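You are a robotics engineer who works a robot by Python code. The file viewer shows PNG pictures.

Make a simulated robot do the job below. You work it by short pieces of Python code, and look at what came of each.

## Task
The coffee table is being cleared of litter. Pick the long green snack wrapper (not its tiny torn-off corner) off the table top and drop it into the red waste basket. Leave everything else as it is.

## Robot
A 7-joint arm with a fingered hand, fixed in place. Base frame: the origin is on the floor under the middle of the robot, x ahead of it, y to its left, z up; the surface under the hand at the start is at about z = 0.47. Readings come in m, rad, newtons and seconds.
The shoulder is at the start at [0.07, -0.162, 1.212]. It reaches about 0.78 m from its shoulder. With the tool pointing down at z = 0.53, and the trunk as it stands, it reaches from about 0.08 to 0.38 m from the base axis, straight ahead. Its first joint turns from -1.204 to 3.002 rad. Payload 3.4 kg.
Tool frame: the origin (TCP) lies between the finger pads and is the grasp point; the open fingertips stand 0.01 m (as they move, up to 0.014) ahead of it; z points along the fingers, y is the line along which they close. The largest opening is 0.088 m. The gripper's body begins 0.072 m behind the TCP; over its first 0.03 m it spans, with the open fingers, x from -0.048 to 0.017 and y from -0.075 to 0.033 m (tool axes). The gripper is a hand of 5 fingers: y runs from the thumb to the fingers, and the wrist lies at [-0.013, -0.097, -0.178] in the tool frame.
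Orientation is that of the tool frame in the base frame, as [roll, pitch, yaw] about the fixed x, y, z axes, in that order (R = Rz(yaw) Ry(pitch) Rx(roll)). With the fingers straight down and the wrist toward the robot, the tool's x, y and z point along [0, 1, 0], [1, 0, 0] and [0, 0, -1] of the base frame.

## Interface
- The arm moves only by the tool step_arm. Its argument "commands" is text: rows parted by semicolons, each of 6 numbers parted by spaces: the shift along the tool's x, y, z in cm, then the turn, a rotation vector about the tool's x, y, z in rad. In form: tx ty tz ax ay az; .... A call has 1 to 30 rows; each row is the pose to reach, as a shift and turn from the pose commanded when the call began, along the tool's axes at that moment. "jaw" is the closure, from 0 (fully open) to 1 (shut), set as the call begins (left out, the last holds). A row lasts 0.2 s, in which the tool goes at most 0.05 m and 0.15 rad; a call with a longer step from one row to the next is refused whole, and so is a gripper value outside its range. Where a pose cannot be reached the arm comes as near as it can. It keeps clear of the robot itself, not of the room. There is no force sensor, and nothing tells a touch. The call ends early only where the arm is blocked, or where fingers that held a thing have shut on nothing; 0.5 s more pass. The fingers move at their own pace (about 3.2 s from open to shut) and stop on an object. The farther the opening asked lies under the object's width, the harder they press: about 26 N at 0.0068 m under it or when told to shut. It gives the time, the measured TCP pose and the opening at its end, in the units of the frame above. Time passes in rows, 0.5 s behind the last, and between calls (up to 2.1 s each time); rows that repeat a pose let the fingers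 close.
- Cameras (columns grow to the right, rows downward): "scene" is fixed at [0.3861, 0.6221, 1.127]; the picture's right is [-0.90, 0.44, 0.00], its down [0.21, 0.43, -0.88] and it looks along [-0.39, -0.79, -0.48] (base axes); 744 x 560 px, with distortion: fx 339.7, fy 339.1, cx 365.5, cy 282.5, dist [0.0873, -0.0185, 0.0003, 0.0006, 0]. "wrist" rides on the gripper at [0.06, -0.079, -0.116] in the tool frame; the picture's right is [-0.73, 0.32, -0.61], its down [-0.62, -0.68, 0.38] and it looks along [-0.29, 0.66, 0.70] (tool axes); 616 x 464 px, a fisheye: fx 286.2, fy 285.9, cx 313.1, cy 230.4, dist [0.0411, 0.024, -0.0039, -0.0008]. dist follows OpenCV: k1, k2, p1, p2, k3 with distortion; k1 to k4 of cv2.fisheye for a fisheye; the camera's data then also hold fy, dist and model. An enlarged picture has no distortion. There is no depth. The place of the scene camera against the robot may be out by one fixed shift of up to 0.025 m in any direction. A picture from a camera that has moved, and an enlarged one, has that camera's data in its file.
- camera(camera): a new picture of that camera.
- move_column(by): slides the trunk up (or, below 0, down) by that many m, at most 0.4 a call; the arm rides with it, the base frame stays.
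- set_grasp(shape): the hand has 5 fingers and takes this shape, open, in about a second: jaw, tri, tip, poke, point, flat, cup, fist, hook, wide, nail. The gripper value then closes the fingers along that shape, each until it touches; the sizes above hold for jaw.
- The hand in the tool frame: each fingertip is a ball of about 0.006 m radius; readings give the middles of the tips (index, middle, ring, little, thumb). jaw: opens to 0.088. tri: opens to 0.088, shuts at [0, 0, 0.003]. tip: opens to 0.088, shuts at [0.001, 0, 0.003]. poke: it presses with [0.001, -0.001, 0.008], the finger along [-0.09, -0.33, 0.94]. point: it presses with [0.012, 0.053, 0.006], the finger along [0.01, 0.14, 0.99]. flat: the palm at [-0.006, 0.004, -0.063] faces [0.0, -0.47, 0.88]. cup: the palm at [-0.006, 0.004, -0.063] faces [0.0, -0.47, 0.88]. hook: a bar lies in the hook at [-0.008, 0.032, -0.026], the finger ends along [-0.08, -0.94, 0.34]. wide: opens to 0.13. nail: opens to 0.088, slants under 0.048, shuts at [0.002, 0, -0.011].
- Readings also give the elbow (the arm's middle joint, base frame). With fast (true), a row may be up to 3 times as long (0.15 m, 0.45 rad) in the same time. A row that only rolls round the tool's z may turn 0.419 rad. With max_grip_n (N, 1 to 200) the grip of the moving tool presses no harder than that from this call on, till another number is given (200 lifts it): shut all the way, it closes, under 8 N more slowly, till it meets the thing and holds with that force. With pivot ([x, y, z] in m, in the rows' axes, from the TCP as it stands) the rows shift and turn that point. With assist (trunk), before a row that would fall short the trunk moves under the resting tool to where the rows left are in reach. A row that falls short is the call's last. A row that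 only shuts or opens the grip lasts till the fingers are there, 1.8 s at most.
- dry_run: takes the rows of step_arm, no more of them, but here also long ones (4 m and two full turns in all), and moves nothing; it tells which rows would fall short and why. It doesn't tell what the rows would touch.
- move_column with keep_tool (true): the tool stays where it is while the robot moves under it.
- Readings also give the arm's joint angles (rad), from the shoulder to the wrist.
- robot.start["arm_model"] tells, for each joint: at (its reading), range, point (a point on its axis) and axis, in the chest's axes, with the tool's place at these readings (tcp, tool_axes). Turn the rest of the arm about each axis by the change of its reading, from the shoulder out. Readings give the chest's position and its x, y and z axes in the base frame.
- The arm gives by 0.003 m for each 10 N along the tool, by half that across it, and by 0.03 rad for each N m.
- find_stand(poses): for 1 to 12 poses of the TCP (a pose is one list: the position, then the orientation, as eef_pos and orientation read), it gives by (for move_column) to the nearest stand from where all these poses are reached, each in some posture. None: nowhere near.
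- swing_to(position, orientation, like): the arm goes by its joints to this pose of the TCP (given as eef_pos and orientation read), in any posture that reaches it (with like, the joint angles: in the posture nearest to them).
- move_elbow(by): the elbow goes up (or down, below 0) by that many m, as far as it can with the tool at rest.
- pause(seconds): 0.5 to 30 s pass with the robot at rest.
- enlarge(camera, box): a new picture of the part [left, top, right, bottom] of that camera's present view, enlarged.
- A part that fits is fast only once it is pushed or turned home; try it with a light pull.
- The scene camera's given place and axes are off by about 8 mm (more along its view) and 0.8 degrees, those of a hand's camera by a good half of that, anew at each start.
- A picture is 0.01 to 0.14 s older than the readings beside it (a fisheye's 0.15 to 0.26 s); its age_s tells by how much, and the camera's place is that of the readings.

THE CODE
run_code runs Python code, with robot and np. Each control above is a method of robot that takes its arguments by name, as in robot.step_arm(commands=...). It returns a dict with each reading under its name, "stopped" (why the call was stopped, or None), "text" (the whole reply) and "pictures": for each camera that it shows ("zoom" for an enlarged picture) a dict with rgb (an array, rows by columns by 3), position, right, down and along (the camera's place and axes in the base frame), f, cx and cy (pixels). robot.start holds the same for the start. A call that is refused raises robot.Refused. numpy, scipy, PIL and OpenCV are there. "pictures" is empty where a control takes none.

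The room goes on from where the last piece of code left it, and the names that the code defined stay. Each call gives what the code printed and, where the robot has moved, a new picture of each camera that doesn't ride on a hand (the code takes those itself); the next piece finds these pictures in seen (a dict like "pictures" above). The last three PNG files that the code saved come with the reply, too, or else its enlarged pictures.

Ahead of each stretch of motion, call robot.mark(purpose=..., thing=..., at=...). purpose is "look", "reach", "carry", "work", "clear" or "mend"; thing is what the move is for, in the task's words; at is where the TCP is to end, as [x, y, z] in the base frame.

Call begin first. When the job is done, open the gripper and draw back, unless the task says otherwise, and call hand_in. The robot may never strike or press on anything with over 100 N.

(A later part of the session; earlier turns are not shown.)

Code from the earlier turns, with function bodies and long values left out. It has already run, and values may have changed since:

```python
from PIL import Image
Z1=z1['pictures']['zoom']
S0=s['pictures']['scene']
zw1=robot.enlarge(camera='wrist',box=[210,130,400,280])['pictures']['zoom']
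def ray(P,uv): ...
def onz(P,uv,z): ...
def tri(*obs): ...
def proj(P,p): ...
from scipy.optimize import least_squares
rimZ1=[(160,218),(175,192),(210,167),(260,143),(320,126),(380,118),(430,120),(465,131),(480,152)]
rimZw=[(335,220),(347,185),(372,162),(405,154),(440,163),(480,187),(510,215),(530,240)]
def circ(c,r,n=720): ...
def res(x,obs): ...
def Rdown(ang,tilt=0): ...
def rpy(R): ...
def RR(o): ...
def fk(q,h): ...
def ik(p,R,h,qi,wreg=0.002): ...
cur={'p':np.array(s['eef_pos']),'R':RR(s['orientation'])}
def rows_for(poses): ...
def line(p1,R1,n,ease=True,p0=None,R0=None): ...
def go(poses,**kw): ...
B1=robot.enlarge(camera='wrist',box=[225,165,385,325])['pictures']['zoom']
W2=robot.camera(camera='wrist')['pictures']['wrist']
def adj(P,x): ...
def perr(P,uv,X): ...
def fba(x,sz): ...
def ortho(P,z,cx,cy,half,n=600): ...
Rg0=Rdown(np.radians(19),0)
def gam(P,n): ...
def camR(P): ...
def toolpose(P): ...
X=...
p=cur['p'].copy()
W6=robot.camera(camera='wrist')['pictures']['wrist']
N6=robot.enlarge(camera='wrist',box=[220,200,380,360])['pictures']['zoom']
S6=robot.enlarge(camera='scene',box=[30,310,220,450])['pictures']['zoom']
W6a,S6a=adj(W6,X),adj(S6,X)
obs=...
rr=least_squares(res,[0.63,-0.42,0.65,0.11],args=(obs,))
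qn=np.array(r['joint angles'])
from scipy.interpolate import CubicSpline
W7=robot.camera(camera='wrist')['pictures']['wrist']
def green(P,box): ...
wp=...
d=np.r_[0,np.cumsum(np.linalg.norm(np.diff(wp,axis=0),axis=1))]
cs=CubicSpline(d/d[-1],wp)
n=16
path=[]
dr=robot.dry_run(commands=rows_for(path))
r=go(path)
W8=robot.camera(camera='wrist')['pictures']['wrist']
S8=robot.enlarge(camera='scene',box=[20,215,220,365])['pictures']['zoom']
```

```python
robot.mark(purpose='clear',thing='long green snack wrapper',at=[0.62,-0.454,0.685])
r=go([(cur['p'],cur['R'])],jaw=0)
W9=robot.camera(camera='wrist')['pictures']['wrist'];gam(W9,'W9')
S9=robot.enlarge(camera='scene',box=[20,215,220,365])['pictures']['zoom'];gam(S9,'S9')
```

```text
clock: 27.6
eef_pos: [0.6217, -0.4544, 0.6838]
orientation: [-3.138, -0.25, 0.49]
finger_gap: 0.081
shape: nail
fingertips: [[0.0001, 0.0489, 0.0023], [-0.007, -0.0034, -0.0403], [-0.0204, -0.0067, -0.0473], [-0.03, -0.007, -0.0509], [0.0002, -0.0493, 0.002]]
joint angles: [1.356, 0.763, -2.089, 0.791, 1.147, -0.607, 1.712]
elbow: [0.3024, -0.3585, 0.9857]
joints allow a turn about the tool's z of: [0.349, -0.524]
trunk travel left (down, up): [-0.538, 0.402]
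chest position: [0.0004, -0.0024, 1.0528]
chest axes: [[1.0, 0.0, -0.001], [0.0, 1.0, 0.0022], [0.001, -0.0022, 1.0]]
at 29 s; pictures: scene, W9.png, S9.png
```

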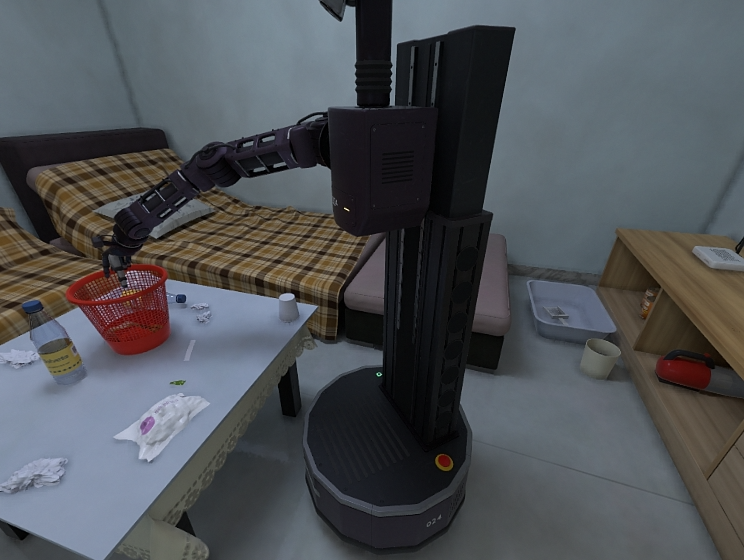

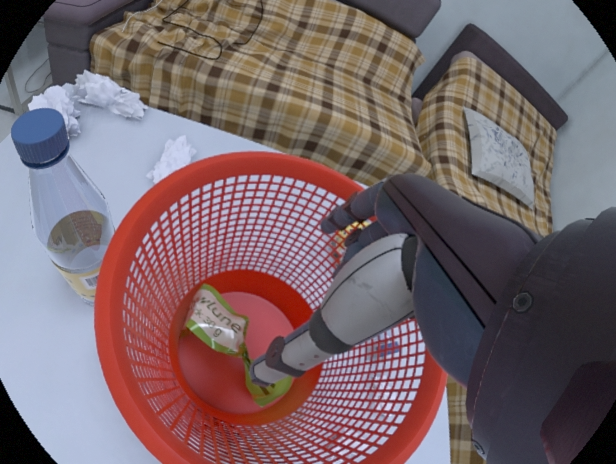

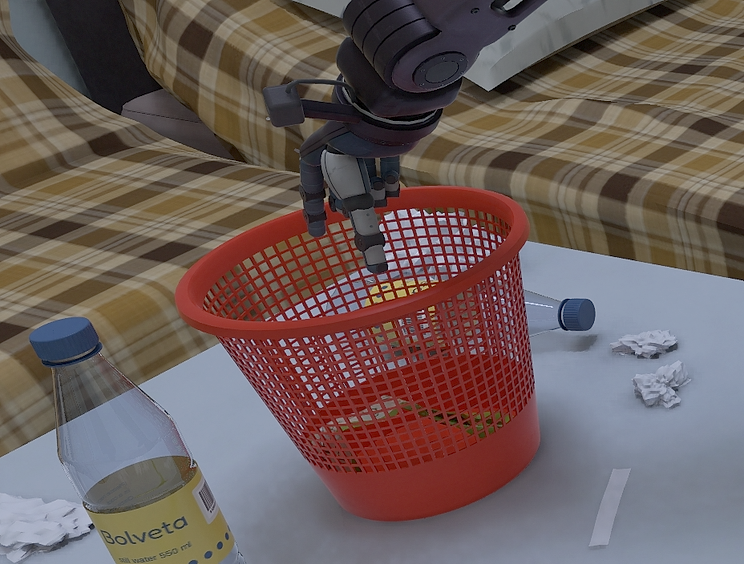

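```python
robot.mark(purpose='clear',thing='red waste basket',at=[0.56,-0.42,0.84])
r=go(line([0.56,-0.42,0.84],cur['R'],5))
W10=robot.enlarge(camera='wrist',box=[120,170,360,410])['pictures']['zoom'];gam(W10,'W10')
S10=robot.camera(camera='scene')['pictures']['scene']
Image.fromarray(np.vstack([S0['rgb'][250:510,:330],S10['rgb'][250:510,:330]])).resize((825,1300),Image.LANCZOS).save('cmp.png')
```

```text
clock: 31.5
eef_pos: [0.5613, -0.4176, 0.8405]
orientation: [-3.14, -0.25, 0.491]
finger_gap: 0.081
shape: nail
fingertips: [[0.0001, 0.0489, 0.0023], [-0.007, -0.0034, -0.0403], [-0.0204, -0.0067, -0.0473], [-0.03, -0.007, -0.0509], [0.0002, -0.0493, 0.002]]
joint angles: [1.864, 1.124, -2.128, 1.585, 0.981, -1.098, 1.85]
elbow: [0.2237, -0.4294, 1.0818]
joints allow a turn about the tool's z of: [1.047, -0.873]
trunk travel left (down, up): [-0.538, 0.402]
chest position: [0.0001, -0.0025, 1.0528]
chest axes: [[1.0, 0.0, -0.0008], [0.0, 1.0, 0.0023], [0.0008, -0.0023, 1.0]]
at 33 s; pictures: scene, W10.png, cmp.png
```

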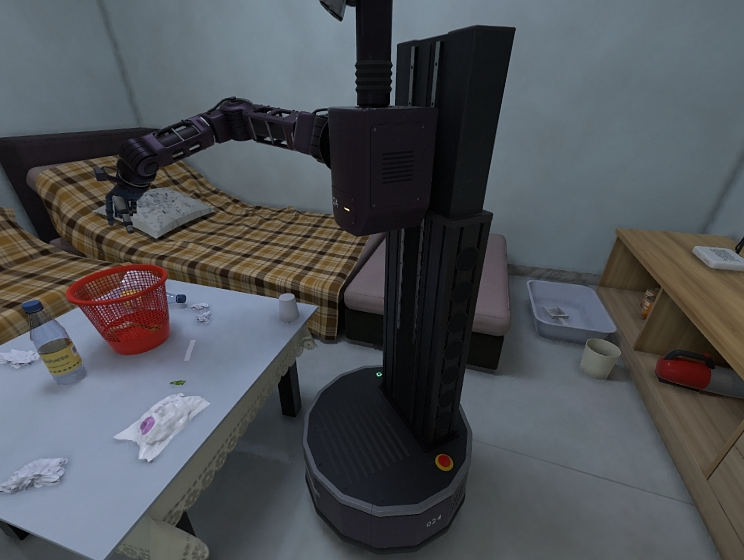

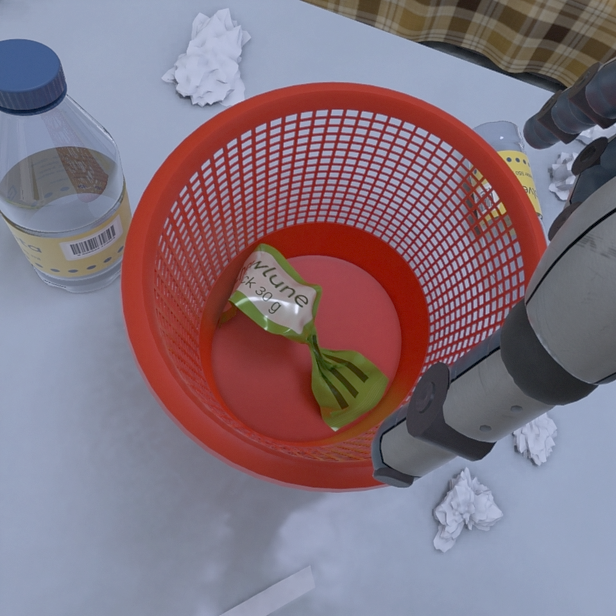

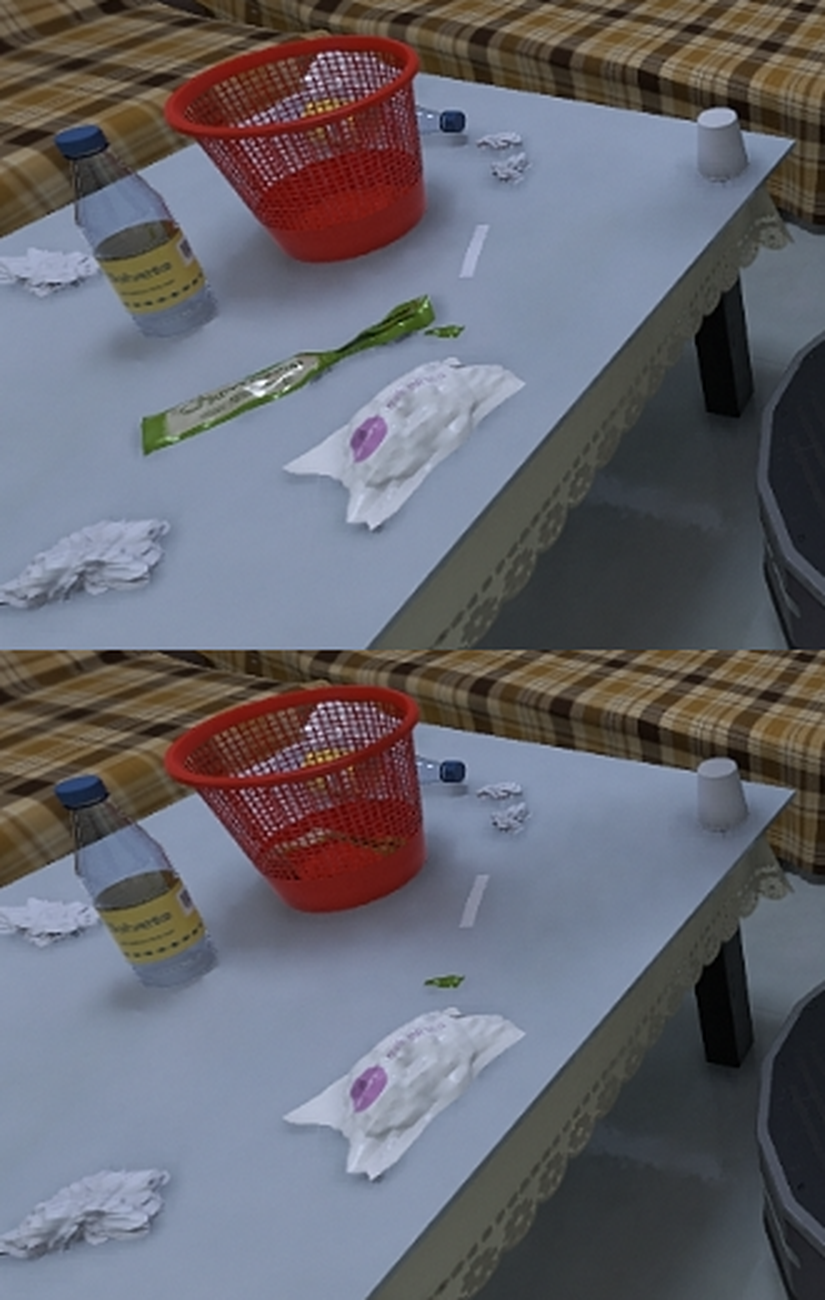

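Request:
hand_in()

```text
Handed in.
```

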